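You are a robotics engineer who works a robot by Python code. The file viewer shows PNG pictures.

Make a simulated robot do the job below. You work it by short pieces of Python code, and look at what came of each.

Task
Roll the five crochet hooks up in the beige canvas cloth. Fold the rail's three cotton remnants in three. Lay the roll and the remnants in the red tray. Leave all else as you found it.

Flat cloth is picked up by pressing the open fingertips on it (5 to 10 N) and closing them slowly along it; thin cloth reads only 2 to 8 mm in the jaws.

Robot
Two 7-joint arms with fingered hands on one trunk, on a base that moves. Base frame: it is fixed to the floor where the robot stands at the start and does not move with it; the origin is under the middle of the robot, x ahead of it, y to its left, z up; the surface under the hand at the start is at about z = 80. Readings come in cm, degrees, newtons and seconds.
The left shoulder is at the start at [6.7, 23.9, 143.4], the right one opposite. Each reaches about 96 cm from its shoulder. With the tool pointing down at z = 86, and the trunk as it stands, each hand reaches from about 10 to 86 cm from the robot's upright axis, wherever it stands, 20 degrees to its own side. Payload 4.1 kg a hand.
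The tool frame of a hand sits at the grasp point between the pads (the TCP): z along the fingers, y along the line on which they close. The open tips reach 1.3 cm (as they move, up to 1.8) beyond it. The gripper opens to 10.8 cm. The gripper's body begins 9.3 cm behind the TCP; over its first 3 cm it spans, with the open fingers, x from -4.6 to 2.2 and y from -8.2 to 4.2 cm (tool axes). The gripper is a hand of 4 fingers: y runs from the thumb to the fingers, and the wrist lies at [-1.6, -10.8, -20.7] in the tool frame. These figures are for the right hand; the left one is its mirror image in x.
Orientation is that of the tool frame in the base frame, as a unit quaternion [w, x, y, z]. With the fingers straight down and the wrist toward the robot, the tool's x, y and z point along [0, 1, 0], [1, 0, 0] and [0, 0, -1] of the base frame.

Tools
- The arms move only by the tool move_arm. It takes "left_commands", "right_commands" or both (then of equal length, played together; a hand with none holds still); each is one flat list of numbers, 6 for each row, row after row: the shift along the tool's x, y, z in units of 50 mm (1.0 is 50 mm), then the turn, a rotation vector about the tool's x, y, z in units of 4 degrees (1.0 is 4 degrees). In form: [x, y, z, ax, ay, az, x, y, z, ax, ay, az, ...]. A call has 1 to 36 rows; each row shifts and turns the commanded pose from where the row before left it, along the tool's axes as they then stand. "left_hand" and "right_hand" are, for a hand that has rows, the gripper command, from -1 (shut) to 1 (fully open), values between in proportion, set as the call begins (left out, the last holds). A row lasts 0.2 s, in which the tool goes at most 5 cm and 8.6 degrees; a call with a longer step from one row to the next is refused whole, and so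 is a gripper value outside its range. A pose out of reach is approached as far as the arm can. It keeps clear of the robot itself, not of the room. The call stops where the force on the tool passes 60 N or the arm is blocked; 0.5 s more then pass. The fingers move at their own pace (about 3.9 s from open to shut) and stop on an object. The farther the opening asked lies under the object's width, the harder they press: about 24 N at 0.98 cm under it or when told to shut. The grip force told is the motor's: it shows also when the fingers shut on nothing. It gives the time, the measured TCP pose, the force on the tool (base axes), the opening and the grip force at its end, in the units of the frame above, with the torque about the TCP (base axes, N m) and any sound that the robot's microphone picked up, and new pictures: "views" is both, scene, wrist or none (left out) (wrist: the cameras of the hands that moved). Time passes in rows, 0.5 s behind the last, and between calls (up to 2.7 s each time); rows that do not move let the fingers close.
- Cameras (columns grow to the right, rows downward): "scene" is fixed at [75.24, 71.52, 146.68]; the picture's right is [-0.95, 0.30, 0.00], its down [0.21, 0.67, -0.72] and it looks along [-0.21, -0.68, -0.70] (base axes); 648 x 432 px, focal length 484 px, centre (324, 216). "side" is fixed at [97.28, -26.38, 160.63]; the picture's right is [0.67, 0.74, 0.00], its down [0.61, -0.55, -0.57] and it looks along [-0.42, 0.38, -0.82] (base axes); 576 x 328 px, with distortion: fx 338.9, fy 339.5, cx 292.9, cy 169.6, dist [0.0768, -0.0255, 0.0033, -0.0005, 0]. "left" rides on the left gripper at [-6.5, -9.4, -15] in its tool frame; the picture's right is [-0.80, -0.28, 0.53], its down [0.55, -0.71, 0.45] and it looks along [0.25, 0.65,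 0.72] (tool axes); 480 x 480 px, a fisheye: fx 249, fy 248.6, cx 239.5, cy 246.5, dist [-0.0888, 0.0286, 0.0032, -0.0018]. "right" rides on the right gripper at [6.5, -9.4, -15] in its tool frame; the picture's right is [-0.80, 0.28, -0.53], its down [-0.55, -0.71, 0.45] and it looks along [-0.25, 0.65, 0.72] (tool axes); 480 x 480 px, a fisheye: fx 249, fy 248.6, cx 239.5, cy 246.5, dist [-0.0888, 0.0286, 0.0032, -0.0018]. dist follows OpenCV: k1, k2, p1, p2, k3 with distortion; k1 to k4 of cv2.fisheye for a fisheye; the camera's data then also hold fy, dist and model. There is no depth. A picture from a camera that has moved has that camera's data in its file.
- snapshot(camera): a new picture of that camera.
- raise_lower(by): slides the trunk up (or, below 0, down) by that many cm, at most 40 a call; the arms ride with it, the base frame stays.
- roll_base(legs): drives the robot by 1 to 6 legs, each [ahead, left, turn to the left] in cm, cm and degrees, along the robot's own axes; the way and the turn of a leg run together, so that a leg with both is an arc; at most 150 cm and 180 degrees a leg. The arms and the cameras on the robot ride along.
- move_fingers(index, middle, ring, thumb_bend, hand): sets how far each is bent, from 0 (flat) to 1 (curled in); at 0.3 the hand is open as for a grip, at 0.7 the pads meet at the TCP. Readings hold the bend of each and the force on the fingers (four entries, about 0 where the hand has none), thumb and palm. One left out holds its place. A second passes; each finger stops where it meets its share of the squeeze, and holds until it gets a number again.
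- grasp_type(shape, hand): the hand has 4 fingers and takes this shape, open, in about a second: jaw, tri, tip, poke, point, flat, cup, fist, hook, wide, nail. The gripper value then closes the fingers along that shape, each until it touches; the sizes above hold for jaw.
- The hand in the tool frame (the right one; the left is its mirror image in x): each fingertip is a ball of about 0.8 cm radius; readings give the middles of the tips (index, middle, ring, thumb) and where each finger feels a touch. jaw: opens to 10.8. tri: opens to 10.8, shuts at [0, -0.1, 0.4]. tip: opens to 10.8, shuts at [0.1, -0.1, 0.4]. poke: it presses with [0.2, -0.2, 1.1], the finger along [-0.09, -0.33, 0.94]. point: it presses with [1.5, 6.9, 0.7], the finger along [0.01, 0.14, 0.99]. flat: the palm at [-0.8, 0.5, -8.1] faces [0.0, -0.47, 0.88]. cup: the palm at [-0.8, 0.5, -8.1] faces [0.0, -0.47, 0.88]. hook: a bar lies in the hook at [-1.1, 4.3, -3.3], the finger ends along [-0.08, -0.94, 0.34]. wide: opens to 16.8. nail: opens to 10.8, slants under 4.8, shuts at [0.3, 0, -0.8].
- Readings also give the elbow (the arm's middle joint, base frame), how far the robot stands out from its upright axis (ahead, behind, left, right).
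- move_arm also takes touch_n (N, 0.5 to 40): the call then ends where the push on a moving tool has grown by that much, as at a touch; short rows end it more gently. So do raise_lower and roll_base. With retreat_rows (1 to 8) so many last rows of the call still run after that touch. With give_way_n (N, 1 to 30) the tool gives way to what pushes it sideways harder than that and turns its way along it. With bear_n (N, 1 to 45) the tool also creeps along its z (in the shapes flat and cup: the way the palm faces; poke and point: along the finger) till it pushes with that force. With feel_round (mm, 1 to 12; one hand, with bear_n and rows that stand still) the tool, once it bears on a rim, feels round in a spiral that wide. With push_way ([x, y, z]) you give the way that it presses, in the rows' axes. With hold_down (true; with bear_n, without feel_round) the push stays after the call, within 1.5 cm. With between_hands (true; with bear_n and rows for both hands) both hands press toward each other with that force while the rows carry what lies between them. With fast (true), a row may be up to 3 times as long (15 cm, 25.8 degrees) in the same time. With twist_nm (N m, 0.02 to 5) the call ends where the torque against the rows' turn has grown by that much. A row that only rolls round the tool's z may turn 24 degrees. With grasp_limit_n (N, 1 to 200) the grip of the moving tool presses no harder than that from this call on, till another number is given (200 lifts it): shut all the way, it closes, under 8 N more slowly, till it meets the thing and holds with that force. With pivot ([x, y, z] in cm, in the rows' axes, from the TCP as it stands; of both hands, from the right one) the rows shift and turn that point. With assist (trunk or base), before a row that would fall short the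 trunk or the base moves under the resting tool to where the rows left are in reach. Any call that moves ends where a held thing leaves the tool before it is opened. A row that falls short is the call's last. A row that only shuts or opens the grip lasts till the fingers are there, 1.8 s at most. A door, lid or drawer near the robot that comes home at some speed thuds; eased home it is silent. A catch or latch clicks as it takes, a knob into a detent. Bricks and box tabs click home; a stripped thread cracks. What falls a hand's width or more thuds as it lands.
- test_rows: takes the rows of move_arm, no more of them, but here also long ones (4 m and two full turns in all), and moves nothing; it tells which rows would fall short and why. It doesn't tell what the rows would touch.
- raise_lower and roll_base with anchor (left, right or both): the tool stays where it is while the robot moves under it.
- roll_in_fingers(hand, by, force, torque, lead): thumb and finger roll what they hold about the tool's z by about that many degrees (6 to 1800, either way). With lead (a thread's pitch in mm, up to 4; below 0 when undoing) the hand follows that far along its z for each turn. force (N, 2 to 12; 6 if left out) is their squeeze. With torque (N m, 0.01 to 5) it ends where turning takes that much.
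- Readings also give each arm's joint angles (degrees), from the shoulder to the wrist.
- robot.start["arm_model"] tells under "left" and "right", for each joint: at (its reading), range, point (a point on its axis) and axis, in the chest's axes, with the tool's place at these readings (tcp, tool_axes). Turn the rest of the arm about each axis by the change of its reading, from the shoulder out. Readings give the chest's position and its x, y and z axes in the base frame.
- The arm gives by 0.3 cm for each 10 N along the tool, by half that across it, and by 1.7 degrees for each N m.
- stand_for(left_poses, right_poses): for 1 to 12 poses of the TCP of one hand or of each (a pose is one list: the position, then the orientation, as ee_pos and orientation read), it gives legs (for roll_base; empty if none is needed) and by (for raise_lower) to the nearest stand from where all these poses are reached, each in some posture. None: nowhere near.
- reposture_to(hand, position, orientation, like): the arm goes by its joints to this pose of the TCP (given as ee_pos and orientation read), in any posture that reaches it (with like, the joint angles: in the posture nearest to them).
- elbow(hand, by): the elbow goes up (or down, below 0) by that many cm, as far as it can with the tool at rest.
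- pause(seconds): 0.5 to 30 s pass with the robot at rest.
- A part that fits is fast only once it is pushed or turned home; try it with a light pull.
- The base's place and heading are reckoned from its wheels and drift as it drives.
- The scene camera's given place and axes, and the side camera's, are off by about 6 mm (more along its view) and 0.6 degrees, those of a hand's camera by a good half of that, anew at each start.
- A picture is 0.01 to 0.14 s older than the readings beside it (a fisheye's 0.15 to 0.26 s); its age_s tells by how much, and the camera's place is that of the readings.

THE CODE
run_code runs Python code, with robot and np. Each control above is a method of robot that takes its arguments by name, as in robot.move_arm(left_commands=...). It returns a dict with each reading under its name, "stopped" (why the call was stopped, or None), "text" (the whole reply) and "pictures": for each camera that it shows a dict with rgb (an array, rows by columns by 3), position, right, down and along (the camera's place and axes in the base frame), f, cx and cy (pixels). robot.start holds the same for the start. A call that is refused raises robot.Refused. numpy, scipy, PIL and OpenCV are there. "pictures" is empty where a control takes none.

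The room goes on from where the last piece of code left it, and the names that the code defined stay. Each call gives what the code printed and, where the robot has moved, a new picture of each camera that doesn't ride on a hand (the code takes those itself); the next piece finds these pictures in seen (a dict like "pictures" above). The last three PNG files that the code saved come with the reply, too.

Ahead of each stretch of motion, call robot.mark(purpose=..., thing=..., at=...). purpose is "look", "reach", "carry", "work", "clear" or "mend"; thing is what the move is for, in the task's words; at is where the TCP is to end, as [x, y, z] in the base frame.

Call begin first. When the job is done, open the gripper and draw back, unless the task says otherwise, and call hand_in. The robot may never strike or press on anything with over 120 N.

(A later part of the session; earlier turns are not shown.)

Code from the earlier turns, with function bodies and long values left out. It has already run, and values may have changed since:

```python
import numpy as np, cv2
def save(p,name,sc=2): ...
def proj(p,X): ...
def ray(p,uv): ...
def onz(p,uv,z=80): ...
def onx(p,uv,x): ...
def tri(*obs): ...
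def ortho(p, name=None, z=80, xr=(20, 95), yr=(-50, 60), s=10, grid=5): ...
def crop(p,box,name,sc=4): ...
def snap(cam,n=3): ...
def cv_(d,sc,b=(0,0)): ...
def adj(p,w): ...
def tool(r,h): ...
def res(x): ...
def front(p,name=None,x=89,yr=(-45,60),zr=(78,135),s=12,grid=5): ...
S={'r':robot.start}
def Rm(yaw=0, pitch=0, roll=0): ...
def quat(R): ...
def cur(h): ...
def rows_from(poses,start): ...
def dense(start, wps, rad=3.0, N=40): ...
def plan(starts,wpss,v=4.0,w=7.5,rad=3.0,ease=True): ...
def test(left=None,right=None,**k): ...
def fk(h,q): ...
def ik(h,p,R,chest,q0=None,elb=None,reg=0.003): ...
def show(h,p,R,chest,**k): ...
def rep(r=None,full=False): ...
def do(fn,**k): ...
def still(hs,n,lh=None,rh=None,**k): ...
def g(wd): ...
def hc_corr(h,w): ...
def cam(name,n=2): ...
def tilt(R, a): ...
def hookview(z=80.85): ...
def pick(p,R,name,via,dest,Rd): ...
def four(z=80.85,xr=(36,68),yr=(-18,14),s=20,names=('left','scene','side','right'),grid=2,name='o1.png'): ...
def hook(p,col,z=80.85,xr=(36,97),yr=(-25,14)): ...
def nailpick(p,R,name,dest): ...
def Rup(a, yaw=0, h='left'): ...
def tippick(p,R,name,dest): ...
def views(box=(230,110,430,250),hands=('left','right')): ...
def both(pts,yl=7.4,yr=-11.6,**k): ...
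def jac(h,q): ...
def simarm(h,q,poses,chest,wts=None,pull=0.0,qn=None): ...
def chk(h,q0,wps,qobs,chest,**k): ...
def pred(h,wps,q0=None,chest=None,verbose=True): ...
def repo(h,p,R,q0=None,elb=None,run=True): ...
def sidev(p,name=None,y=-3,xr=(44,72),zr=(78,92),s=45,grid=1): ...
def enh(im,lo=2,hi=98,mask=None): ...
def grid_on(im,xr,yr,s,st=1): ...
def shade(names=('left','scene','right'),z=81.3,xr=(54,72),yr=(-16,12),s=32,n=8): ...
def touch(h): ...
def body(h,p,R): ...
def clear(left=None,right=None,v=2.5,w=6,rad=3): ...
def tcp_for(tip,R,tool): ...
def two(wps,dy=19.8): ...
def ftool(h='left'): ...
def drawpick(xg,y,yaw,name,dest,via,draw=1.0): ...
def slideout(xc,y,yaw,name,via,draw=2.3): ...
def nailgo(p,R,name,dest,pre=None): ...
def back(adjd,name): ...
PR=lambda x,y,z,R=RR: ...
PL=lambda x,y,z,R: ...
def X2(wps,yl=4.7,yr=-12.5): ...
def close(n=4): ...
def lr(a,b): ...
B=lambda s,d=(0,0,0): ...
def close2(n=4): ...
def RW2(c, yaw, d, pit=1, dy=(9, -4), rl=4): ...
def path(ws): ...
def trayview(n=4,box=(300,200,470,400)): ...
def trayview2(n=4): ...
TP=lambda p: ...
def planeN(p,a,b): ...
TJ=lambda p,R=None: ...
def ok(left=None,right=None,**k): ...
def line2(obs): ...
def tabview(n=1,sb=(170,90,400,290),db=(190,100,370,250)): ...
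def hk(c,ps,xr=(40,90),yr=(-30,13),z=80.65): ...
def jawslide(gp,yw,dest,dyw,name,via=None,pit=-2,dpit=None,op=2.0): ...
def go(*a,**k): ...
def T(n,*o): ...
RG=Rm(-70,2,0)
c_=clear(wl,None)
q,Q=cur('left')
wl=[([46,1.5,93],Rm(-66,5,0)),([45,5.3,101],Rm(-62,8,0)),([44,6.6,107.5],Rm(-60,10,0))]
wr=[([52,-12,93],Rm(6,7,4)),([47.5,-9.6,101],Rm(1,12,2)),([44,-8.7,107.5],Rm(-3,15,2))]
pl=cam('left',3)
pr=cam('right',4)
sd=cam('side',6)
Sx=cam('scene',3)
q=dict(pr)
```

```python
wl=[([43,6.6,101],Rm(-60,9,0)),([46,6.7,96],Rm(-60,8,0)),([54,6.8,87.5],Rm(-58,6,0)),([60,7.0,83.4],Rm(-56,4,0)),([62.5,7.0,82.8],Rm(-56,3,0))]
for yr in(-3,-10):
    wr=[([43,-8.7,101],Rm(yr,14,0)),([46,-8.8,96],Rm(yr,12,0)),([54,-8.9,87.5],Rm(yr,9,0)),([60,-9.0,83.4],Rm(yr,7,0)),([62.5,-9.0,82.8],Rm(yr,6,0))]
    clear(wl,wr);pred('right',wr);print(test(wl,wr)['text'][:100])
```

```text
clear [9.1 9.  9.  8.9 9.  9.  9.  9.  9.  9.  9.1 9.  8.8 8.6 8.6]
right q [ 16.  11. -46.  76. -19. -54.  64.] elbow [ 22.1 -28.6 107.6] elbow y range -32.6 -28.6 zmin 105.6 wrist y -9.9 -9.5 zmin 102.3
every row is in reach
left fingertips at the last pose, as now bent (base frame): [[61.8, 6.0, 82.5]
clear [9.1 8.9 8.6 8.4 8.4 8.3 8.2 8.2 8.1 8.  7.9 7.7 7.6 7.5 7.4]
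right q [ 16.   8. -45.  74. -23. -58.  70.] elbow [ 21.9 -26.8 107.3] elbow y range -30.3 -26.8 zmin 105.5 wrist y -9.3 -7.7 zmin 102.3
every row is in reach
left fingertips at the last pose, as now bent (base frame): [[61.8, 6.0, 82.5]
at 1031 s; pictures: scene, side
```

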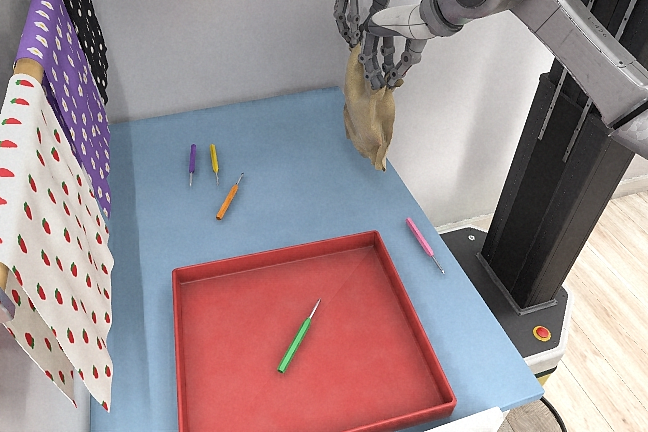

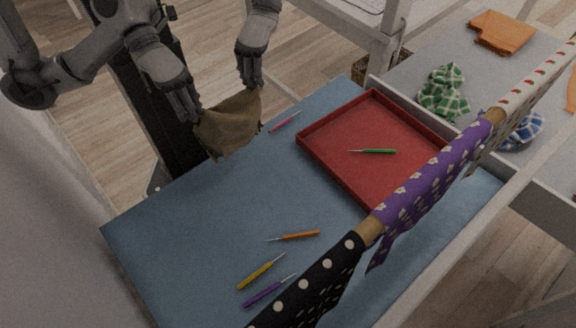

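```python
yr=-10
wr=[([43,-8.7,101],Rm(yr,14,0)),([46,-8.8,96],Rm(yr,12,0)),([54,-8.9,87.5],Rm(yr,9,0)),([60,-9.0,83.4],Rm(yr,7,0)),([62.5,-9.0,82.8],Rm(yr,6,0))]
robot.mark(purpose='mend',thing='beige canvas cloth',at=[62.5,7.0,82.8])
go(left=wl[:2],right=wr[:2],v=1.8,w=4,rad=3,ease=False);print(S['r']['right_elbow'])
assert S['r']['right_elbow'][1]>-31.8
go(left=wl[2:],right=wr[2:],v=1.8,w=4,rad=3);rep()
ps=four(z=80.3,xr=(36,68),yr=(-18,14),s=20,names=('left','scene','side','right'),grid=2)
save(np.hstack([ps[0]['rgb'],ps[3]['rgb']]),'l.png',2)
```

```text
[7.6, -30.4, 105.5]
t 1036.8 stopped: None | base [1.98, -0.21, -0.4] chest [2.2, -0.04, 143.42] out [66.0, 29.0, 44.0, 36.0]
  left [62.43  7.05 82.71] F [1.2, -0.4, -0.9] w 0.0 gf 18.0 ff [0.0, 0.0, 0.0, 0.0, 0.0, 0.0] elb [28.7, 35.0, 112.2] q [26.4, 23.0, -49.4, 79.2, 45.3, -41.2, -15.3]
  right [62.53 -9.06 82.78] F [1.2, -1.7, -2.2] w 0.0 gf 17.8 ff [0.1, 0.0, 0.0, 0.0, 0.0, 0.1] elb [22.3, -27.8, 107.6] q [16.8, 10.0, -47.1, 74.5, -22.3, -58.8, 72.2]
at 1037 s; pictures: scene, side, o1.png, l.png
```

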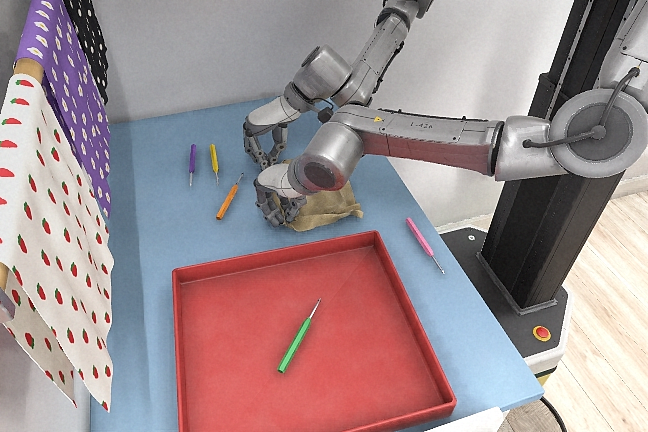

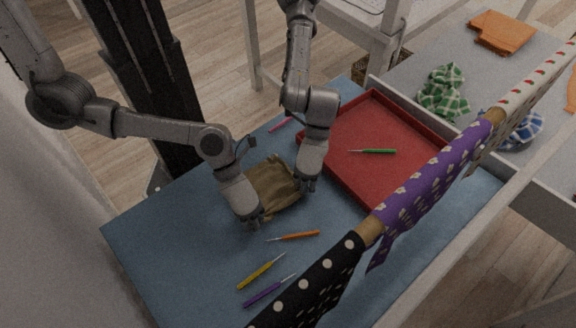

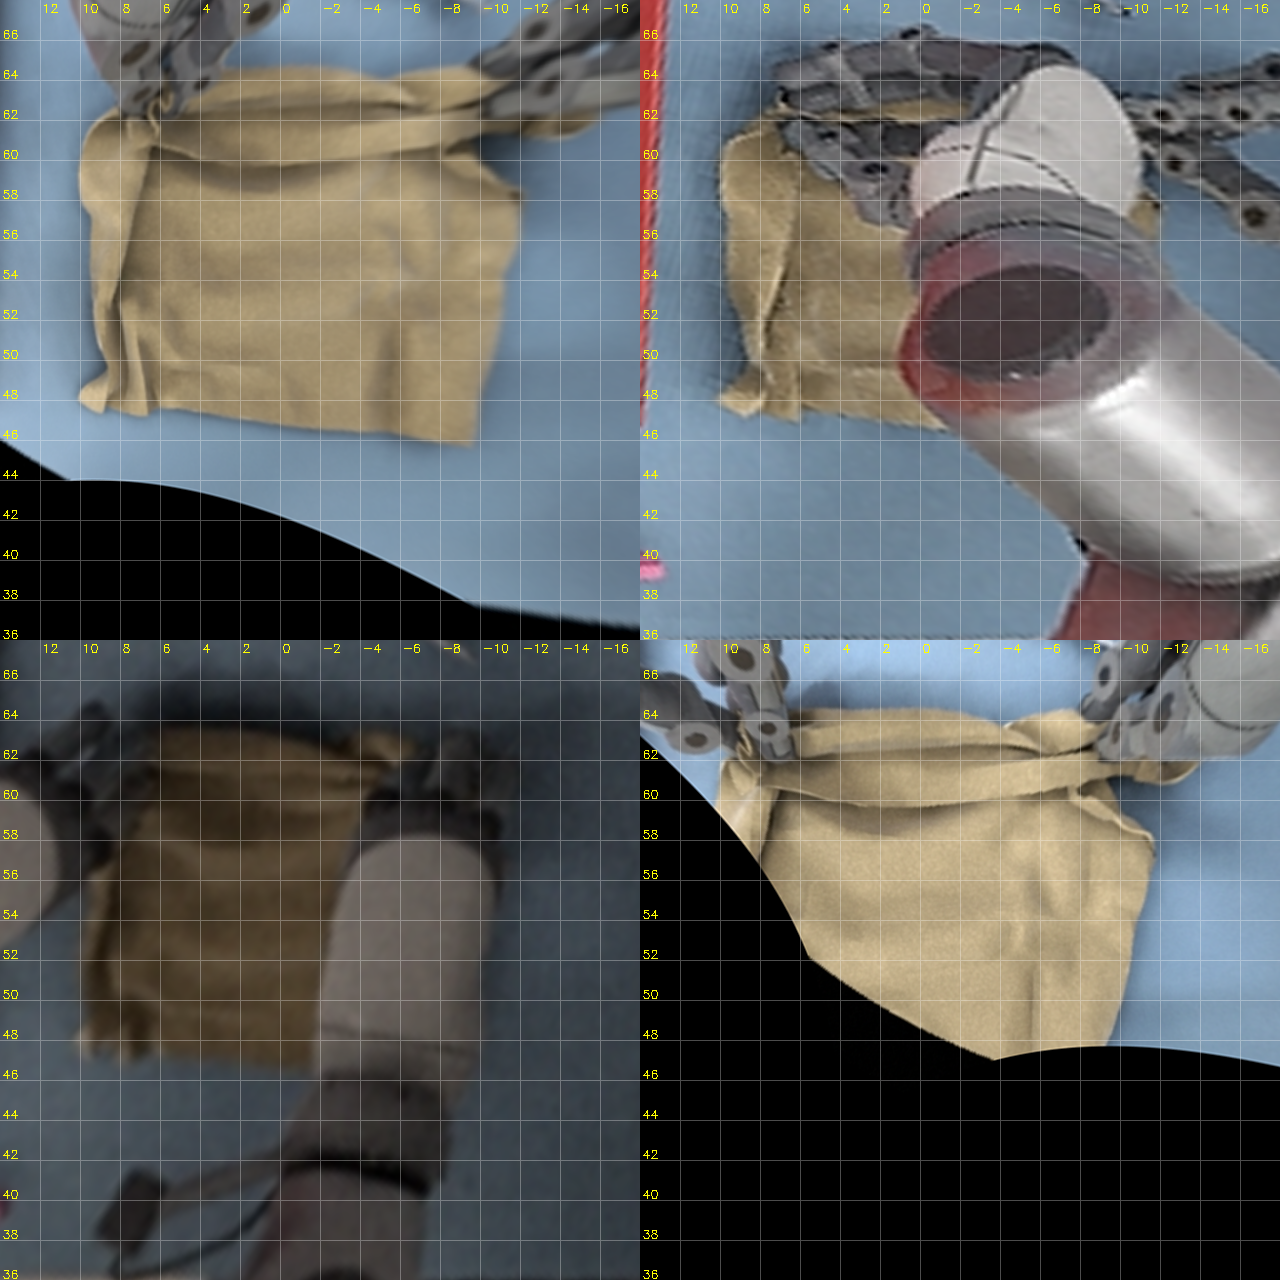

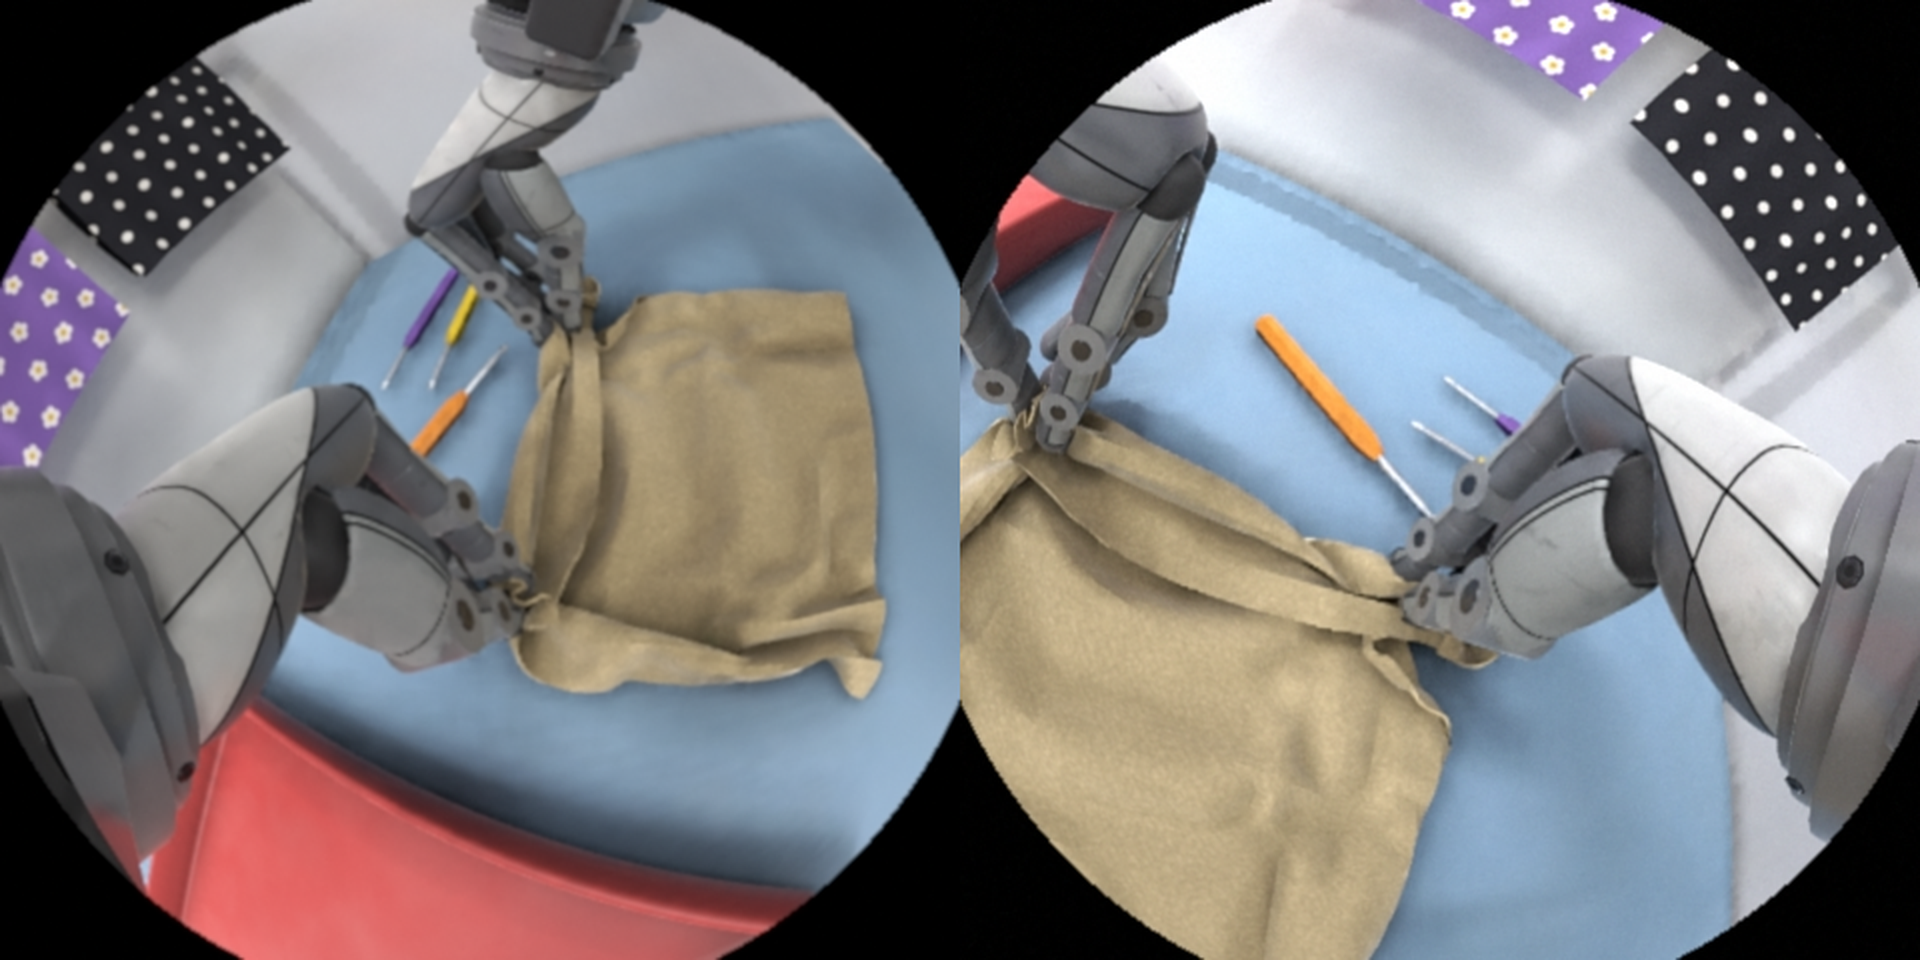

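```python
robot.mark(purpose='clear',thing='beige canvas cloth',at=[61,8.5,88])
pl_,Rl=cur('left');pr_,Rr=cur('right')
wl=[(pl_+[0.4,0.2,0.1],Rl),(pl_+[0.5,0.3,0.9],Rl)];wr=[(pr_+[0.4,-0.2,0.1],Rr),(pr_+[0.5,-0.3,0.9],Rr)]
go(left=wl,right=wr,lh=g(3.4),rh=g(3.4),v=0.25,w=2,rad=0.2,ease=False)
wl=[(pl_+[0.5,0.5,3.5],Rl),([59,9,88.5],Rm(-50,4,0))];wr=[(pr_+[0.5,-0.5,3.5],Rr),([59,-11,88.5],Rm(-10,5,0))]
go(left=wl,right=wr,v=1.6,w=4,rad=1.5);rep()
ps=four(z=80.5,xr=(42,68),yr=(-16,14),s=30,names=('left','right'),grid=1)
save(np.hstack([ps[0]['rgb'],ps[1]['rgb']]),'l.png',2)
```

```text
t 1040.5 stopped: None | base [1.98, -0.21, -0.4] chest [2.19, -0.05, 143.39] out [64.0, 29.0, 47.0, 40.0]
  left [58.96  8.91 88.49] F [-0.2, -0.1, -1.8] w 3.41 gf 0.0 ff [0.0, 0.0, 0.0, 0.0, 0.1, 0.0] elb [24.1, 38.5, 111.2] q [19.0, 27.4, -45.0, 97.3, 33.5, -49.8, -1.8]
  right [ 58.94 -11.07  88.5 ] F [2.0, -2.1, -2.6] w 3.37 gf 0.1 ff [0.0, 0.0, 0.0, 0.0, 0.0, 0.0] elb [20.1, -32.0, 107.5] q [13.5, 16.1, -48.0, 93.1, -17.6, -70.3, 67.2]
at 1040 s; pictures: scene, side, o1.png, l.png
```

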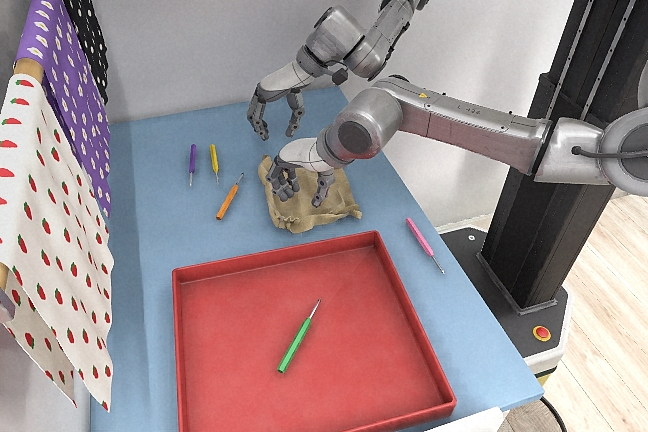

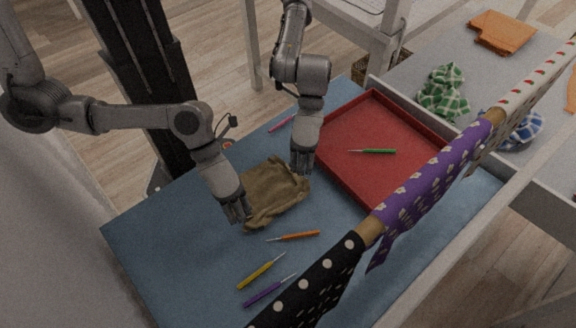

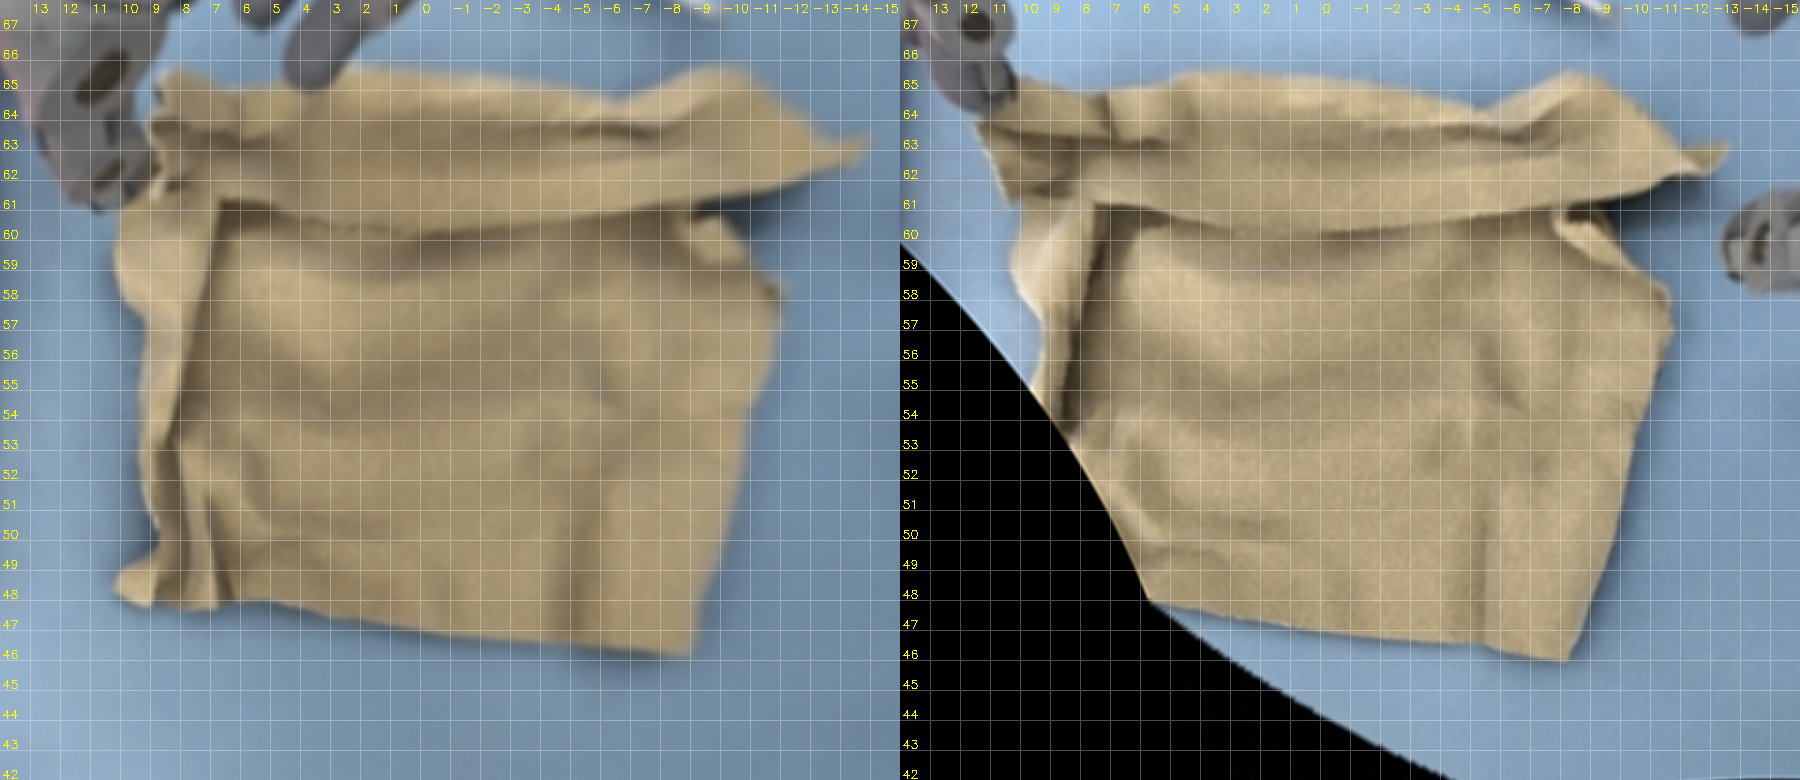

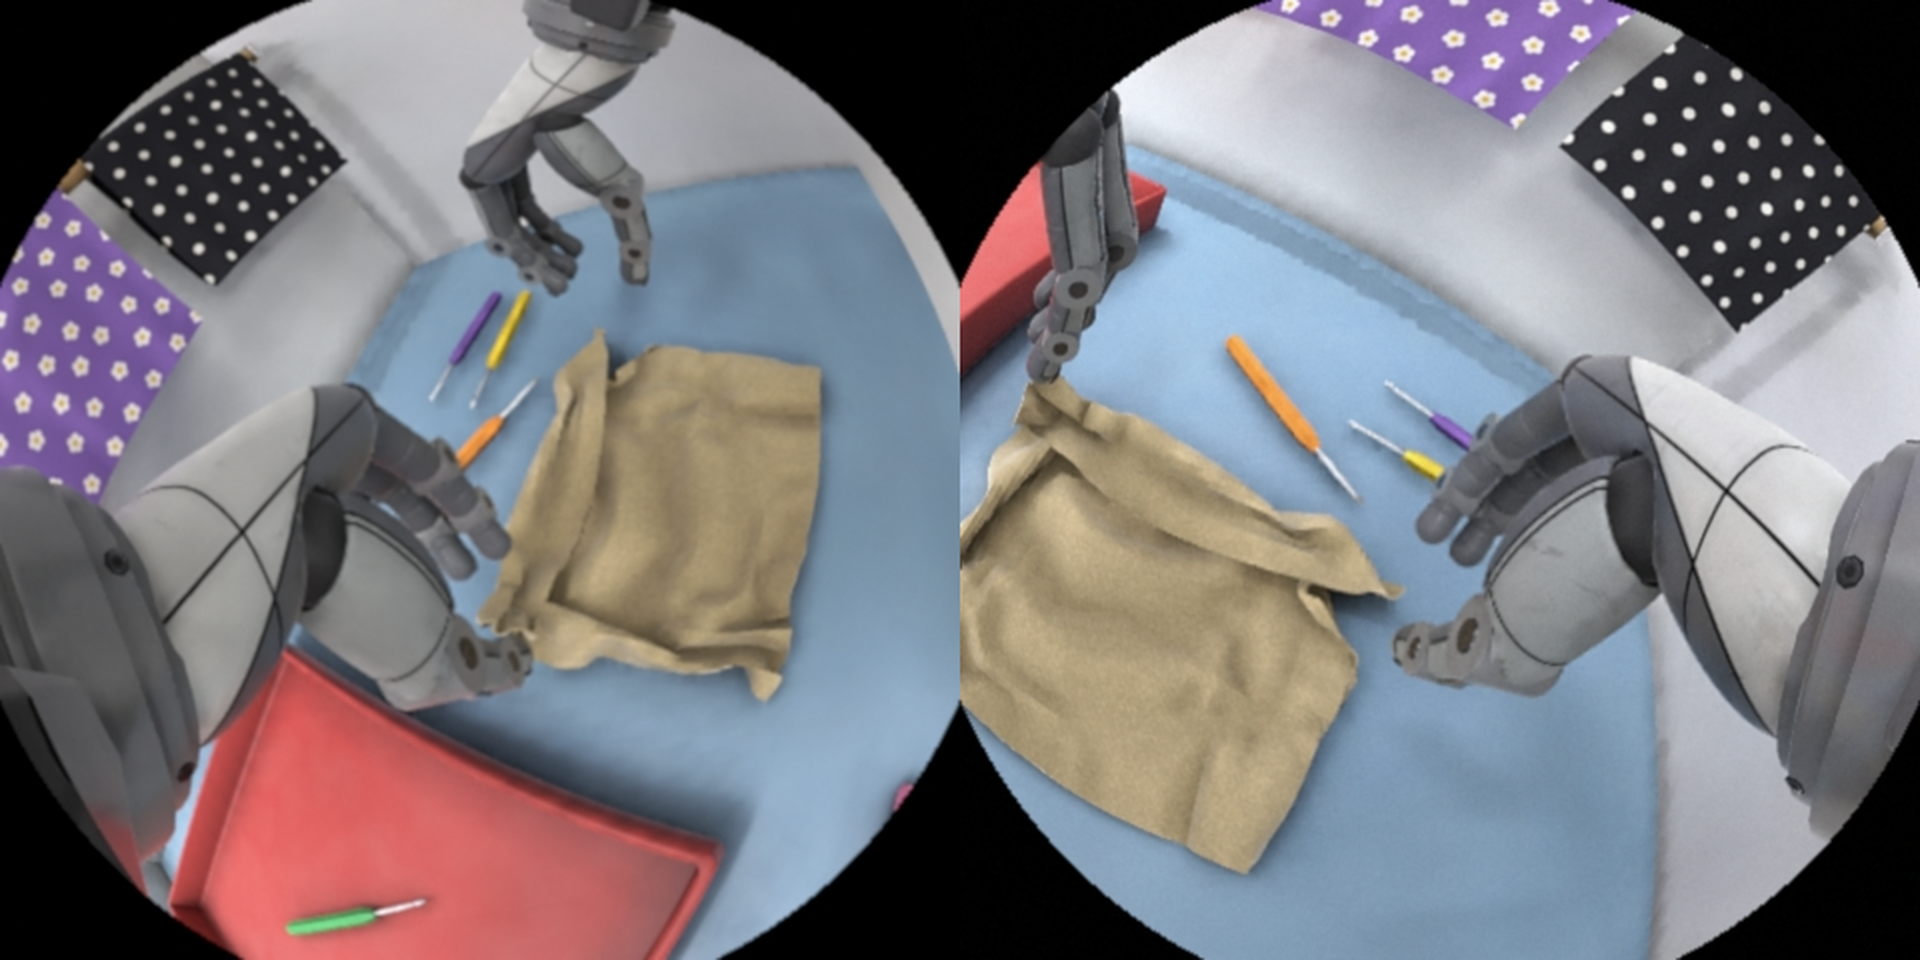

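```python
pl=cam('left',6);pr=cam('right',6);sd=cam('side',8);Sx=cam('scene',6)
crop(pl,(225,265,405,360),'l.png',9)
q=dict(pr);q['rgb']=np.clip((pr['rgb']/255.)**0.85*280,0,255).astype(np.uint8);crop(q,(0,180,110,290),'c2.png',9)
crop(Sx,(250,150,370,240),'c1.png',12)
```

```text
at 1040 s; pictures: l.png, c2.png, c1.png
```

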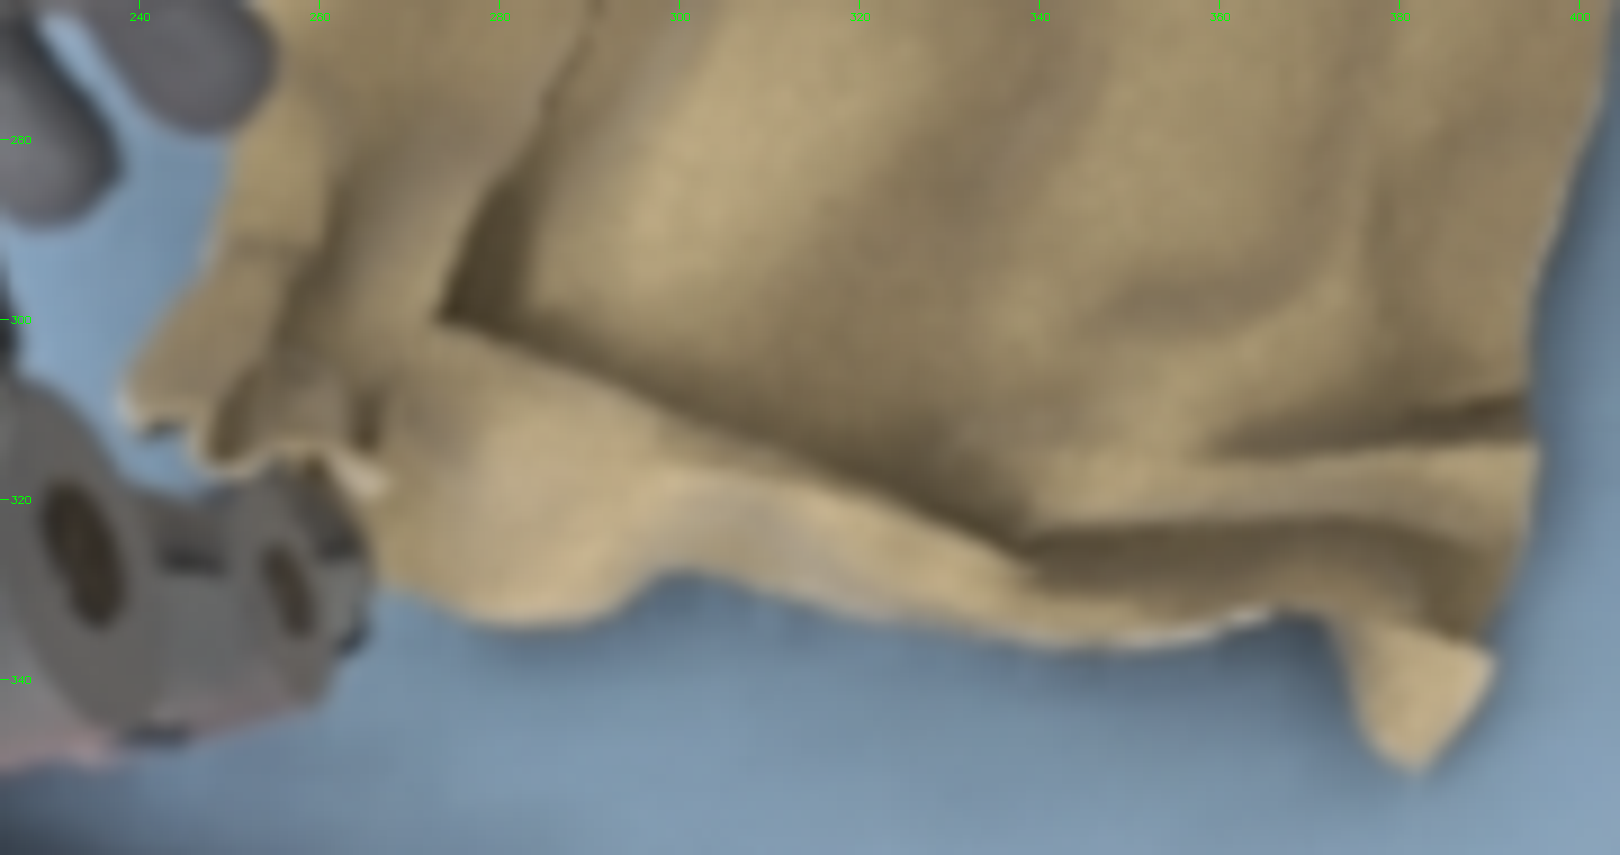

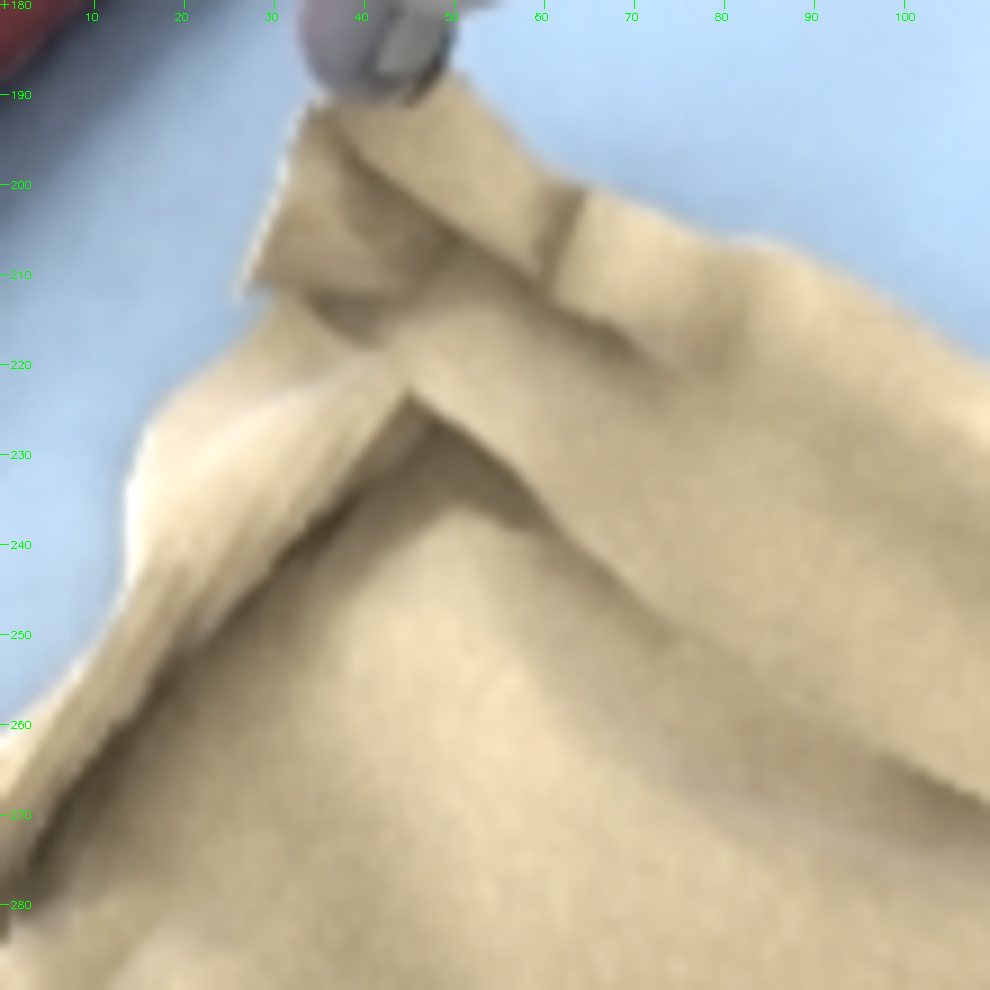

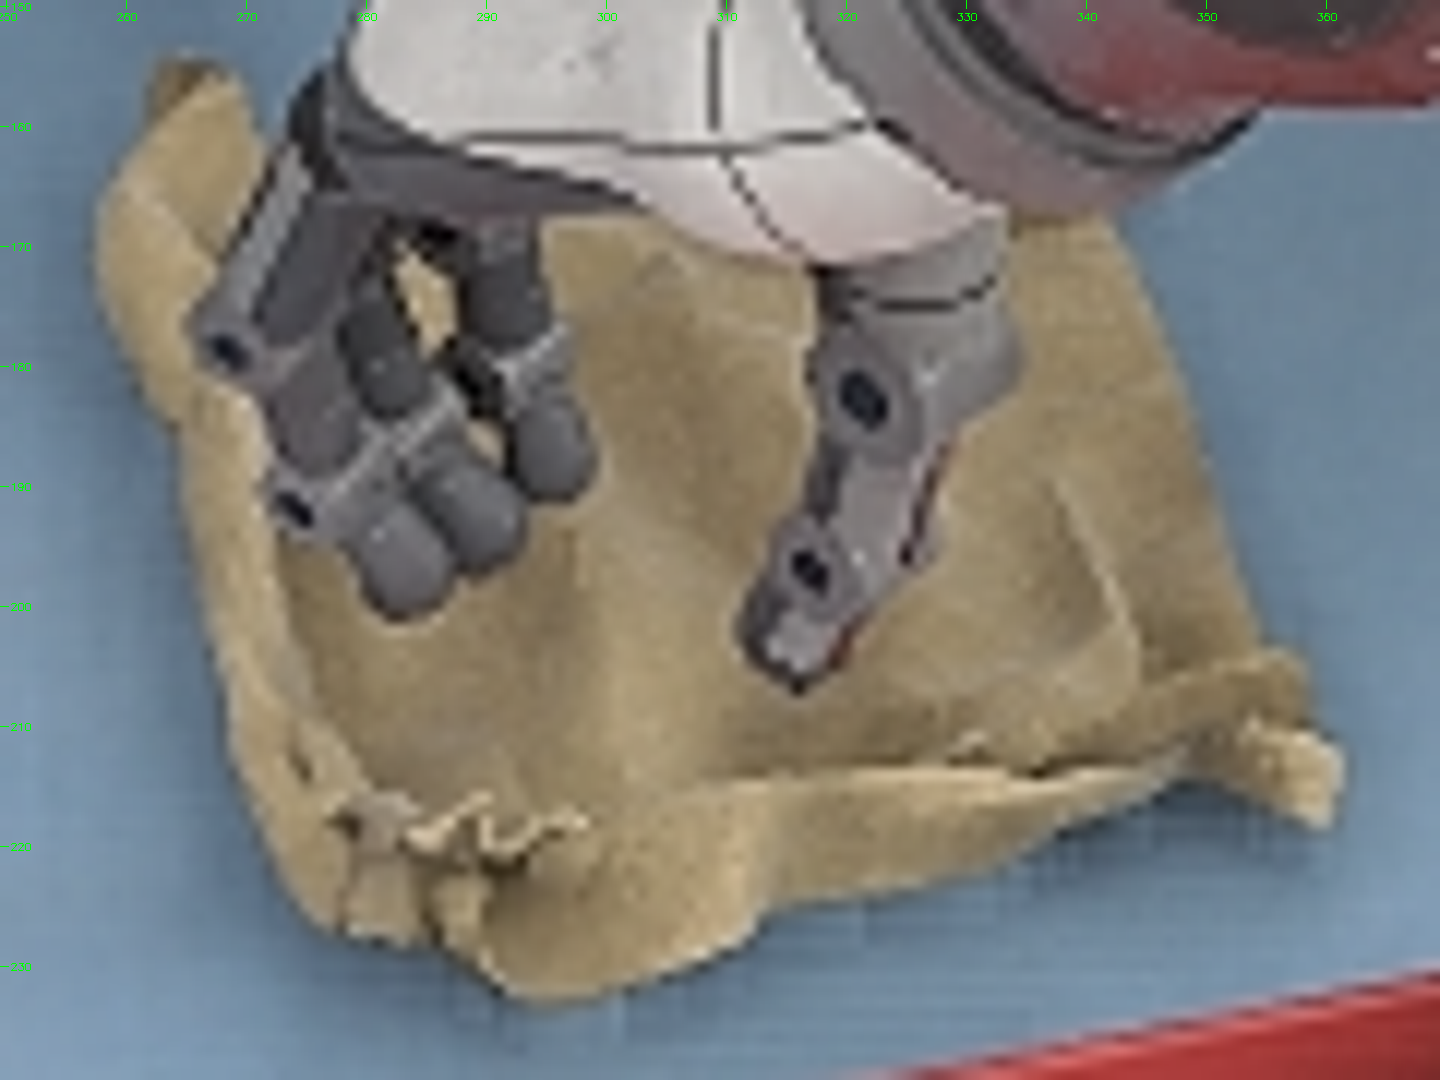

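```python
print('FL tip',tri((pl,(267,318)),(Sx,(298,218)),(pr,(27,212))))
print('FL ear mid',tri((pl,(248,316)),(Sx,(284,219.5)),(pr,(34,191))))
print('FL inner',tri((pl,(273,300)),(pr,(45,223))))
print('NL tab',tri((pl,(382,350)),(Sx,(360,218))),tri((pl,(390,338)),(Sx,(361,213))))
print('NL pleat',tri((pl,(395,314)),(Sx,(357,204))))
print('left edge',tri((pl,(340,336)),(Sx,(333,214.5))),tri((pl,(298,317)),(Sx,(311,214))))
print('FR tab',tri((pl,(300,164.5)),(pr,(222,295)),(Sx,(264,154))))
print('FR edge',tri((pl,(304,187)),(pr,(172,291))))
print('NR',tri((pl,(410,183.5)),(pr,(144,436))))
```

```text
FL tip (array([60.15,  9.02, 82.68]), [0.15, 0.22, 0.09])
FL ear mid (array([62.42,  9.4 , 83.19]), [0.37, 0.69, 0.41])
FL inner (array([60.62,  6.96, 81.68]), [0.0, 0.0])
NL tab (array([48.36, 10.2 , 80.34]), [0.02, 0.02]) (array([47.78,  9.07, 80.48]), [0.07, 0.07])
NL pleat (array([47.74,  6.87, 80.89]), [0.02, 0.02])
left edge (array([53.03,  9.21, 81.5 ]), [0.5, 0.5]) (array([57.34,  8.2 , 82.05]), [0.28, 0.28])
FR tab (array([ 61.86, -12.73,  82.22]), [0.14, 0.12, 0.04])
FR edge (array([59.9 , -7.47, 82.74]), [0.0, 0.0])
NR (array([46.19, -8.09, 81.45]), [0.03, 0.03])
at 1040 s; pictures: none, as the robot has not moved
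```

```python
robot.mark(purpose='mend',thing='beige canvas cloth',at=[49.3,-6.2,81.5])
r=repo('right',[49.5,-6.2,85.5],Rm(5,2,0),q0=[5,0,-15,90,0,-60,10],elb=-18);print(S['r']['right_elbow'])
RL=Rm(-12,4,0);RR=Rm(5,0,0)
wl=[([60.8,8.4,86],Rm(-18,4,0)),([61.3,8.3,84.6],RL),([61.3,8.3,83.15],RL)]
wr=[([49.4,-6.0,84.5],RR),([49.3,-5.9,83.2],RR),([49.3,-5.8,81.9],RR)]
c_=clear(wl,wr);assert c_>1.5
go(left=wl,right=wr,lh=g(2.7),rh=g(1.6),v=1.2,w=6,rad=0.8)
still(['left'],1,lh=-1,grasp_limit_n=10);rep(full=True)
pl=cam('left',3);pr=cam('right',3);Sx=cam('scene',3)
save(np.hstack([pl['rgb'][200:400,200:440],pr['rgb'][130:330,0:240]]),'l.png',4);crop(Sx,(250,150,370,240),'c1.png',9)
```

```text
right q [ -9.  -7. -30.  97. -25. -57.  25.] err 0.00 tcp lo [ 49.5 -10.8  85.5] hi [58.9 -6.  88.9] elbow y -31.8 -17.9 wrist y -10.3 -8.6
[6.7, -21.4, 105.2]
clear [10.1  8.9  7.9  7.   6.3  5.9  5.7  5.6]
t 1045.9 stopped: None | base [1.98, -0.21, -0.4] chest [2.12, -0.07, 143.36] out [64.0, 29.0, 37.0, 36.0]
  left [61.25  8.29 83.22] F [1.1, 0.0, 0.3] w 0.0 gf 4.2 ff [0.0, 0.0, 0.0, 0.2, 0.0, 0.0] elb [20.4, 29.2, 107.1] q [13.2, 11.9, -41.2, 81.9, -7.7, -49.6, 40.6]
     tips [[61.46, 7.36, 82.79], [61.71, 9.22, 82.69], [62.2, 10.94, 83.28], [60.59, 8.3, 82.75]] tool [[-0.86, 0.37, 0.46], [1.01, 0.22, 0.54], [2.79, 0.39, -0.05], [-0.12, -0.68, 0.42]] [0.7, 0.71, 0.71, 0.7]
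  right [49.2  -5.82 82.06] F [1.9, -1.0, -0.6] w 1.54 gf 0.0 ff [0.1, 0.0, 0.1, 0.0, 0.0, 0.1] elb [11.3, -28.3, 105.3] q [0.8, 9.8, -47.1, 92.6, -20.7, -59.7, 50.7]
     tips [[50.62, -4.84, 81.64], [50.87, -6.71, 81.64], [51.01, -8.35, 82.07], [47.48, -5.99, 81.76]] tool [[0.85, 1.5, 0.42], [-1.03, 1.59, 0.42], [-2.68, 1.58, -0.01], [-0.02, -1.73, 0.3]] [0.64, 0.64, 0.64, 0.64]
at 1047 s; pictures: scene, side, l.png, c1.png
```

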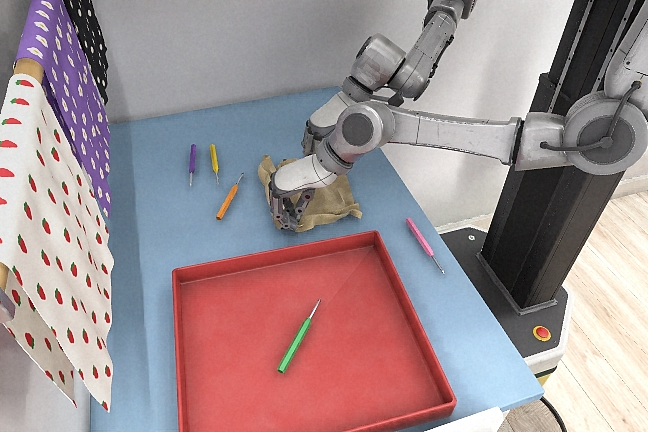

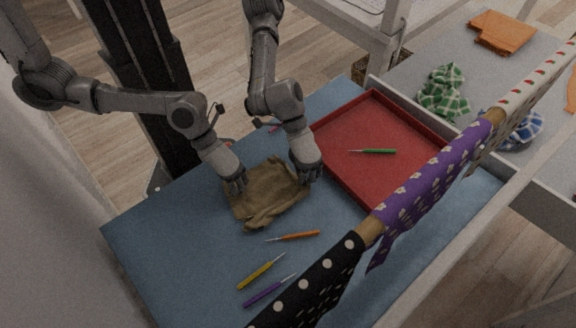

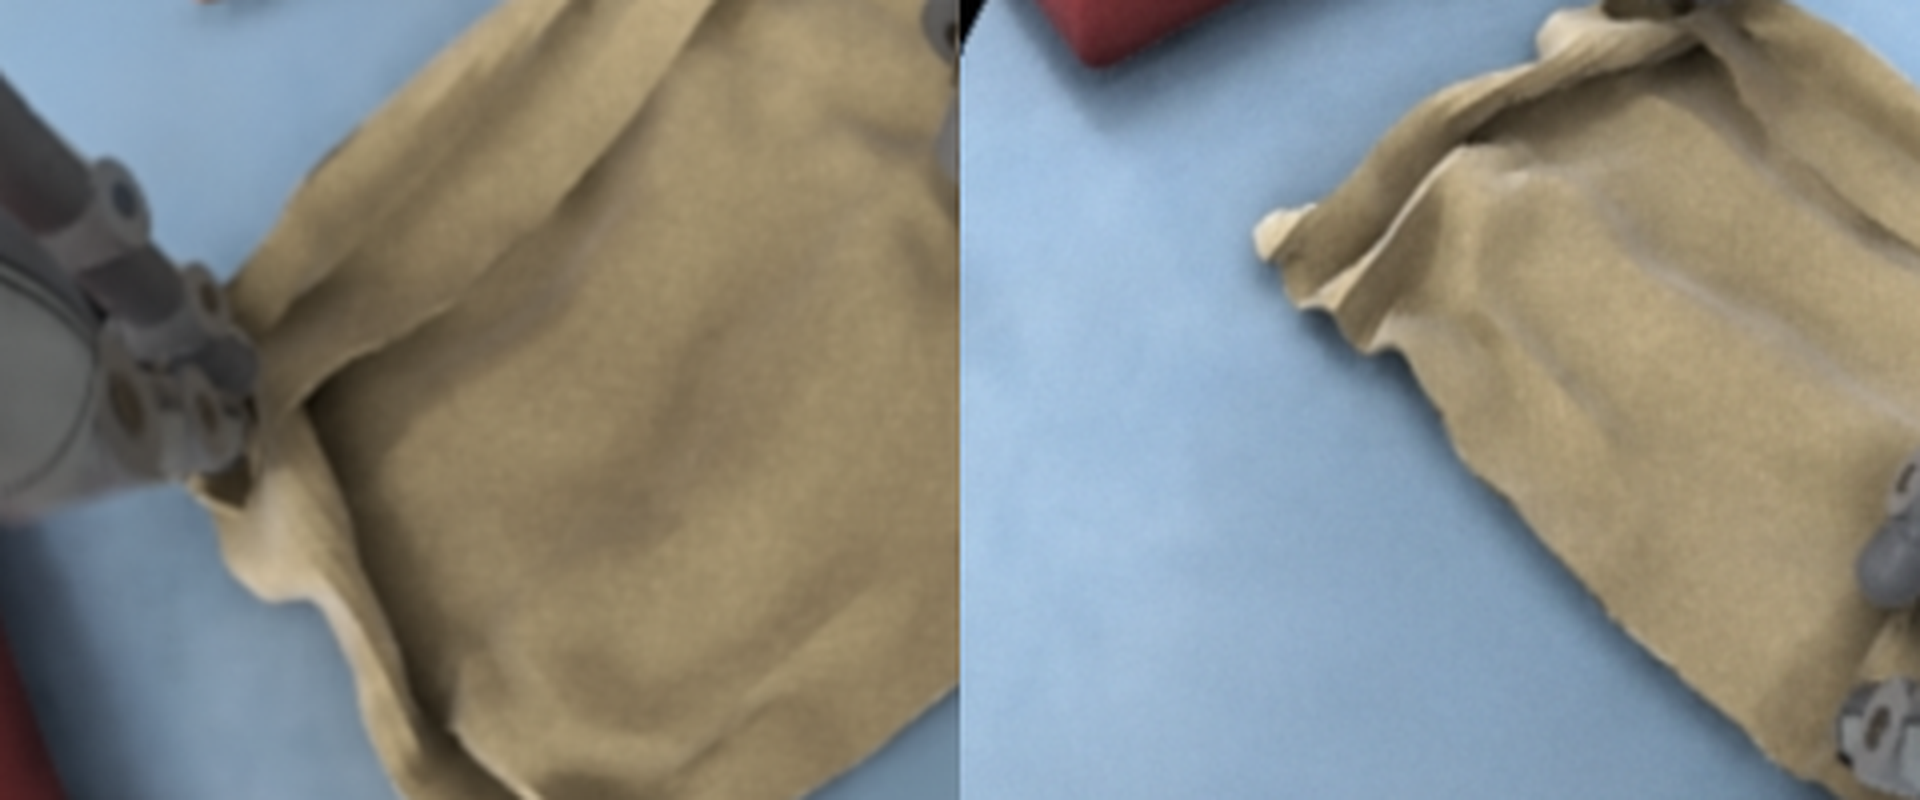

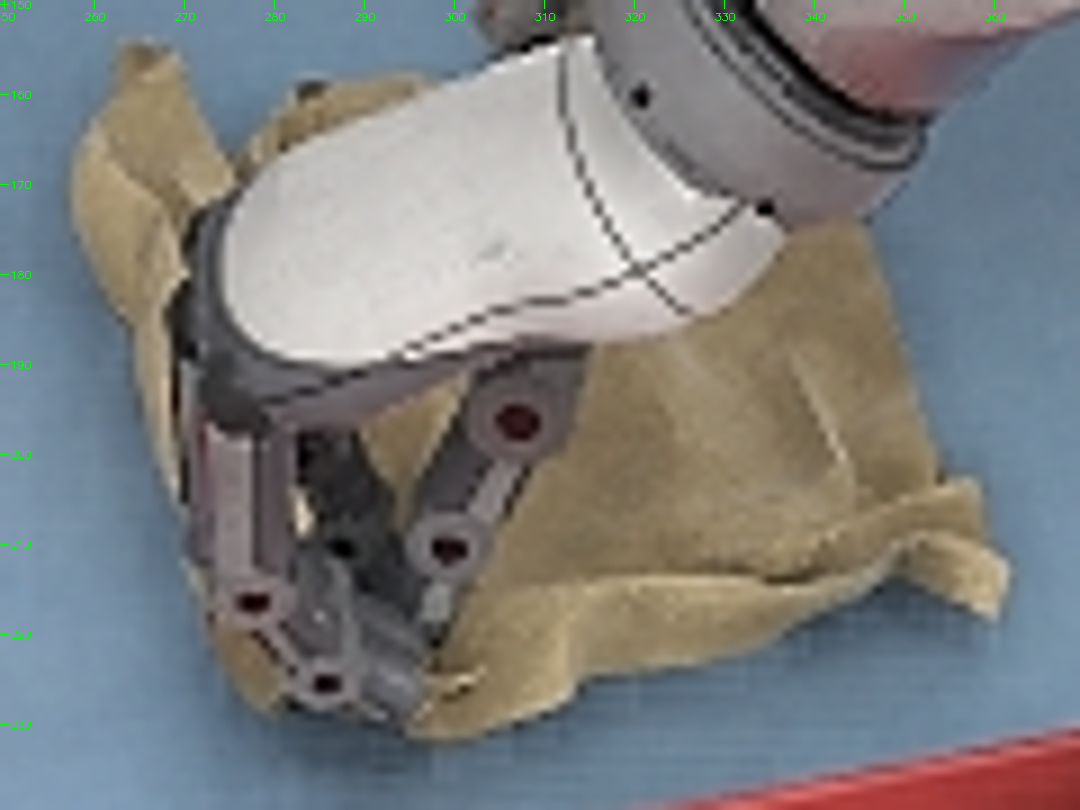

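```python
robot.mark(purpose='mend',thing='beige canvas cloth',at=[43.8,-9.2,81.45])
RL=Rm(-40,3,0)
go(left=[([61.0,8.3,85.5],Rm(-18,4,0)),([57,5,87],RL)],right=[([49.3,-5.8,81.8],RR),([49.3,-5.8,81.65],RR)],v=1.6,w=6,rad=1.2)
still(['right'],2,bear_n=4.5)
q,Q=cur('right');print(q)
wr=[([43.8,-9.2,q[2]],Rm(12,0,0))];pred('right',wr)
go(right=wr,v=1.0,w=3,bear_n=4.5,hold_down=True);rep()
ps=four(z=80.5,xr=(36,66),yr=(-18,12),s=26,names=('left','right'),grid=1)
save(np.hstack([ps[0]['rgb'],ps[1]['rgb']]),'l.png',2)
```

```text
[49.35 -5.79 81.36]
right q [ -3.  20. -52. 100. -18. -56.  51.] elbow [  8.5 -34.9 106.6] elbow y range -34.9 -30.4 zmin 105.7 wrist y -13.0 -9.1 zmin 102.1
Traceback (most recent call last):
  File "code346", line 7, in <module>
    go(right=wr,v=1.0,w=3,bear_n=4.5,hold_down=True);rep()
    ~~^^^^^^^^^^^^^^^^^^^^^^^^^^^^^^^^^^^^^^^^^^^^^^
  File "code301", line 3, in go
    r=_go2(*a,**k)
  File "code51", line 11, in go
    if e<ymin or wv<-34: raise RuntimeError('right arm too near the wall: elbow %.1f wrist %.1f'%(e,wv))
                         ^^^^^^^^^^^^^^^^^^^^^^^^^^^^^^^^^^^^^^^^^^^^^^^^^^^^^^^^^^^^^^^^^^^^^^^^^^^^^^^
RuntimeError: right arm too near the wall: elbow -35.0 wrist -13.0
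at 1050 s; pictures: scene, side
```

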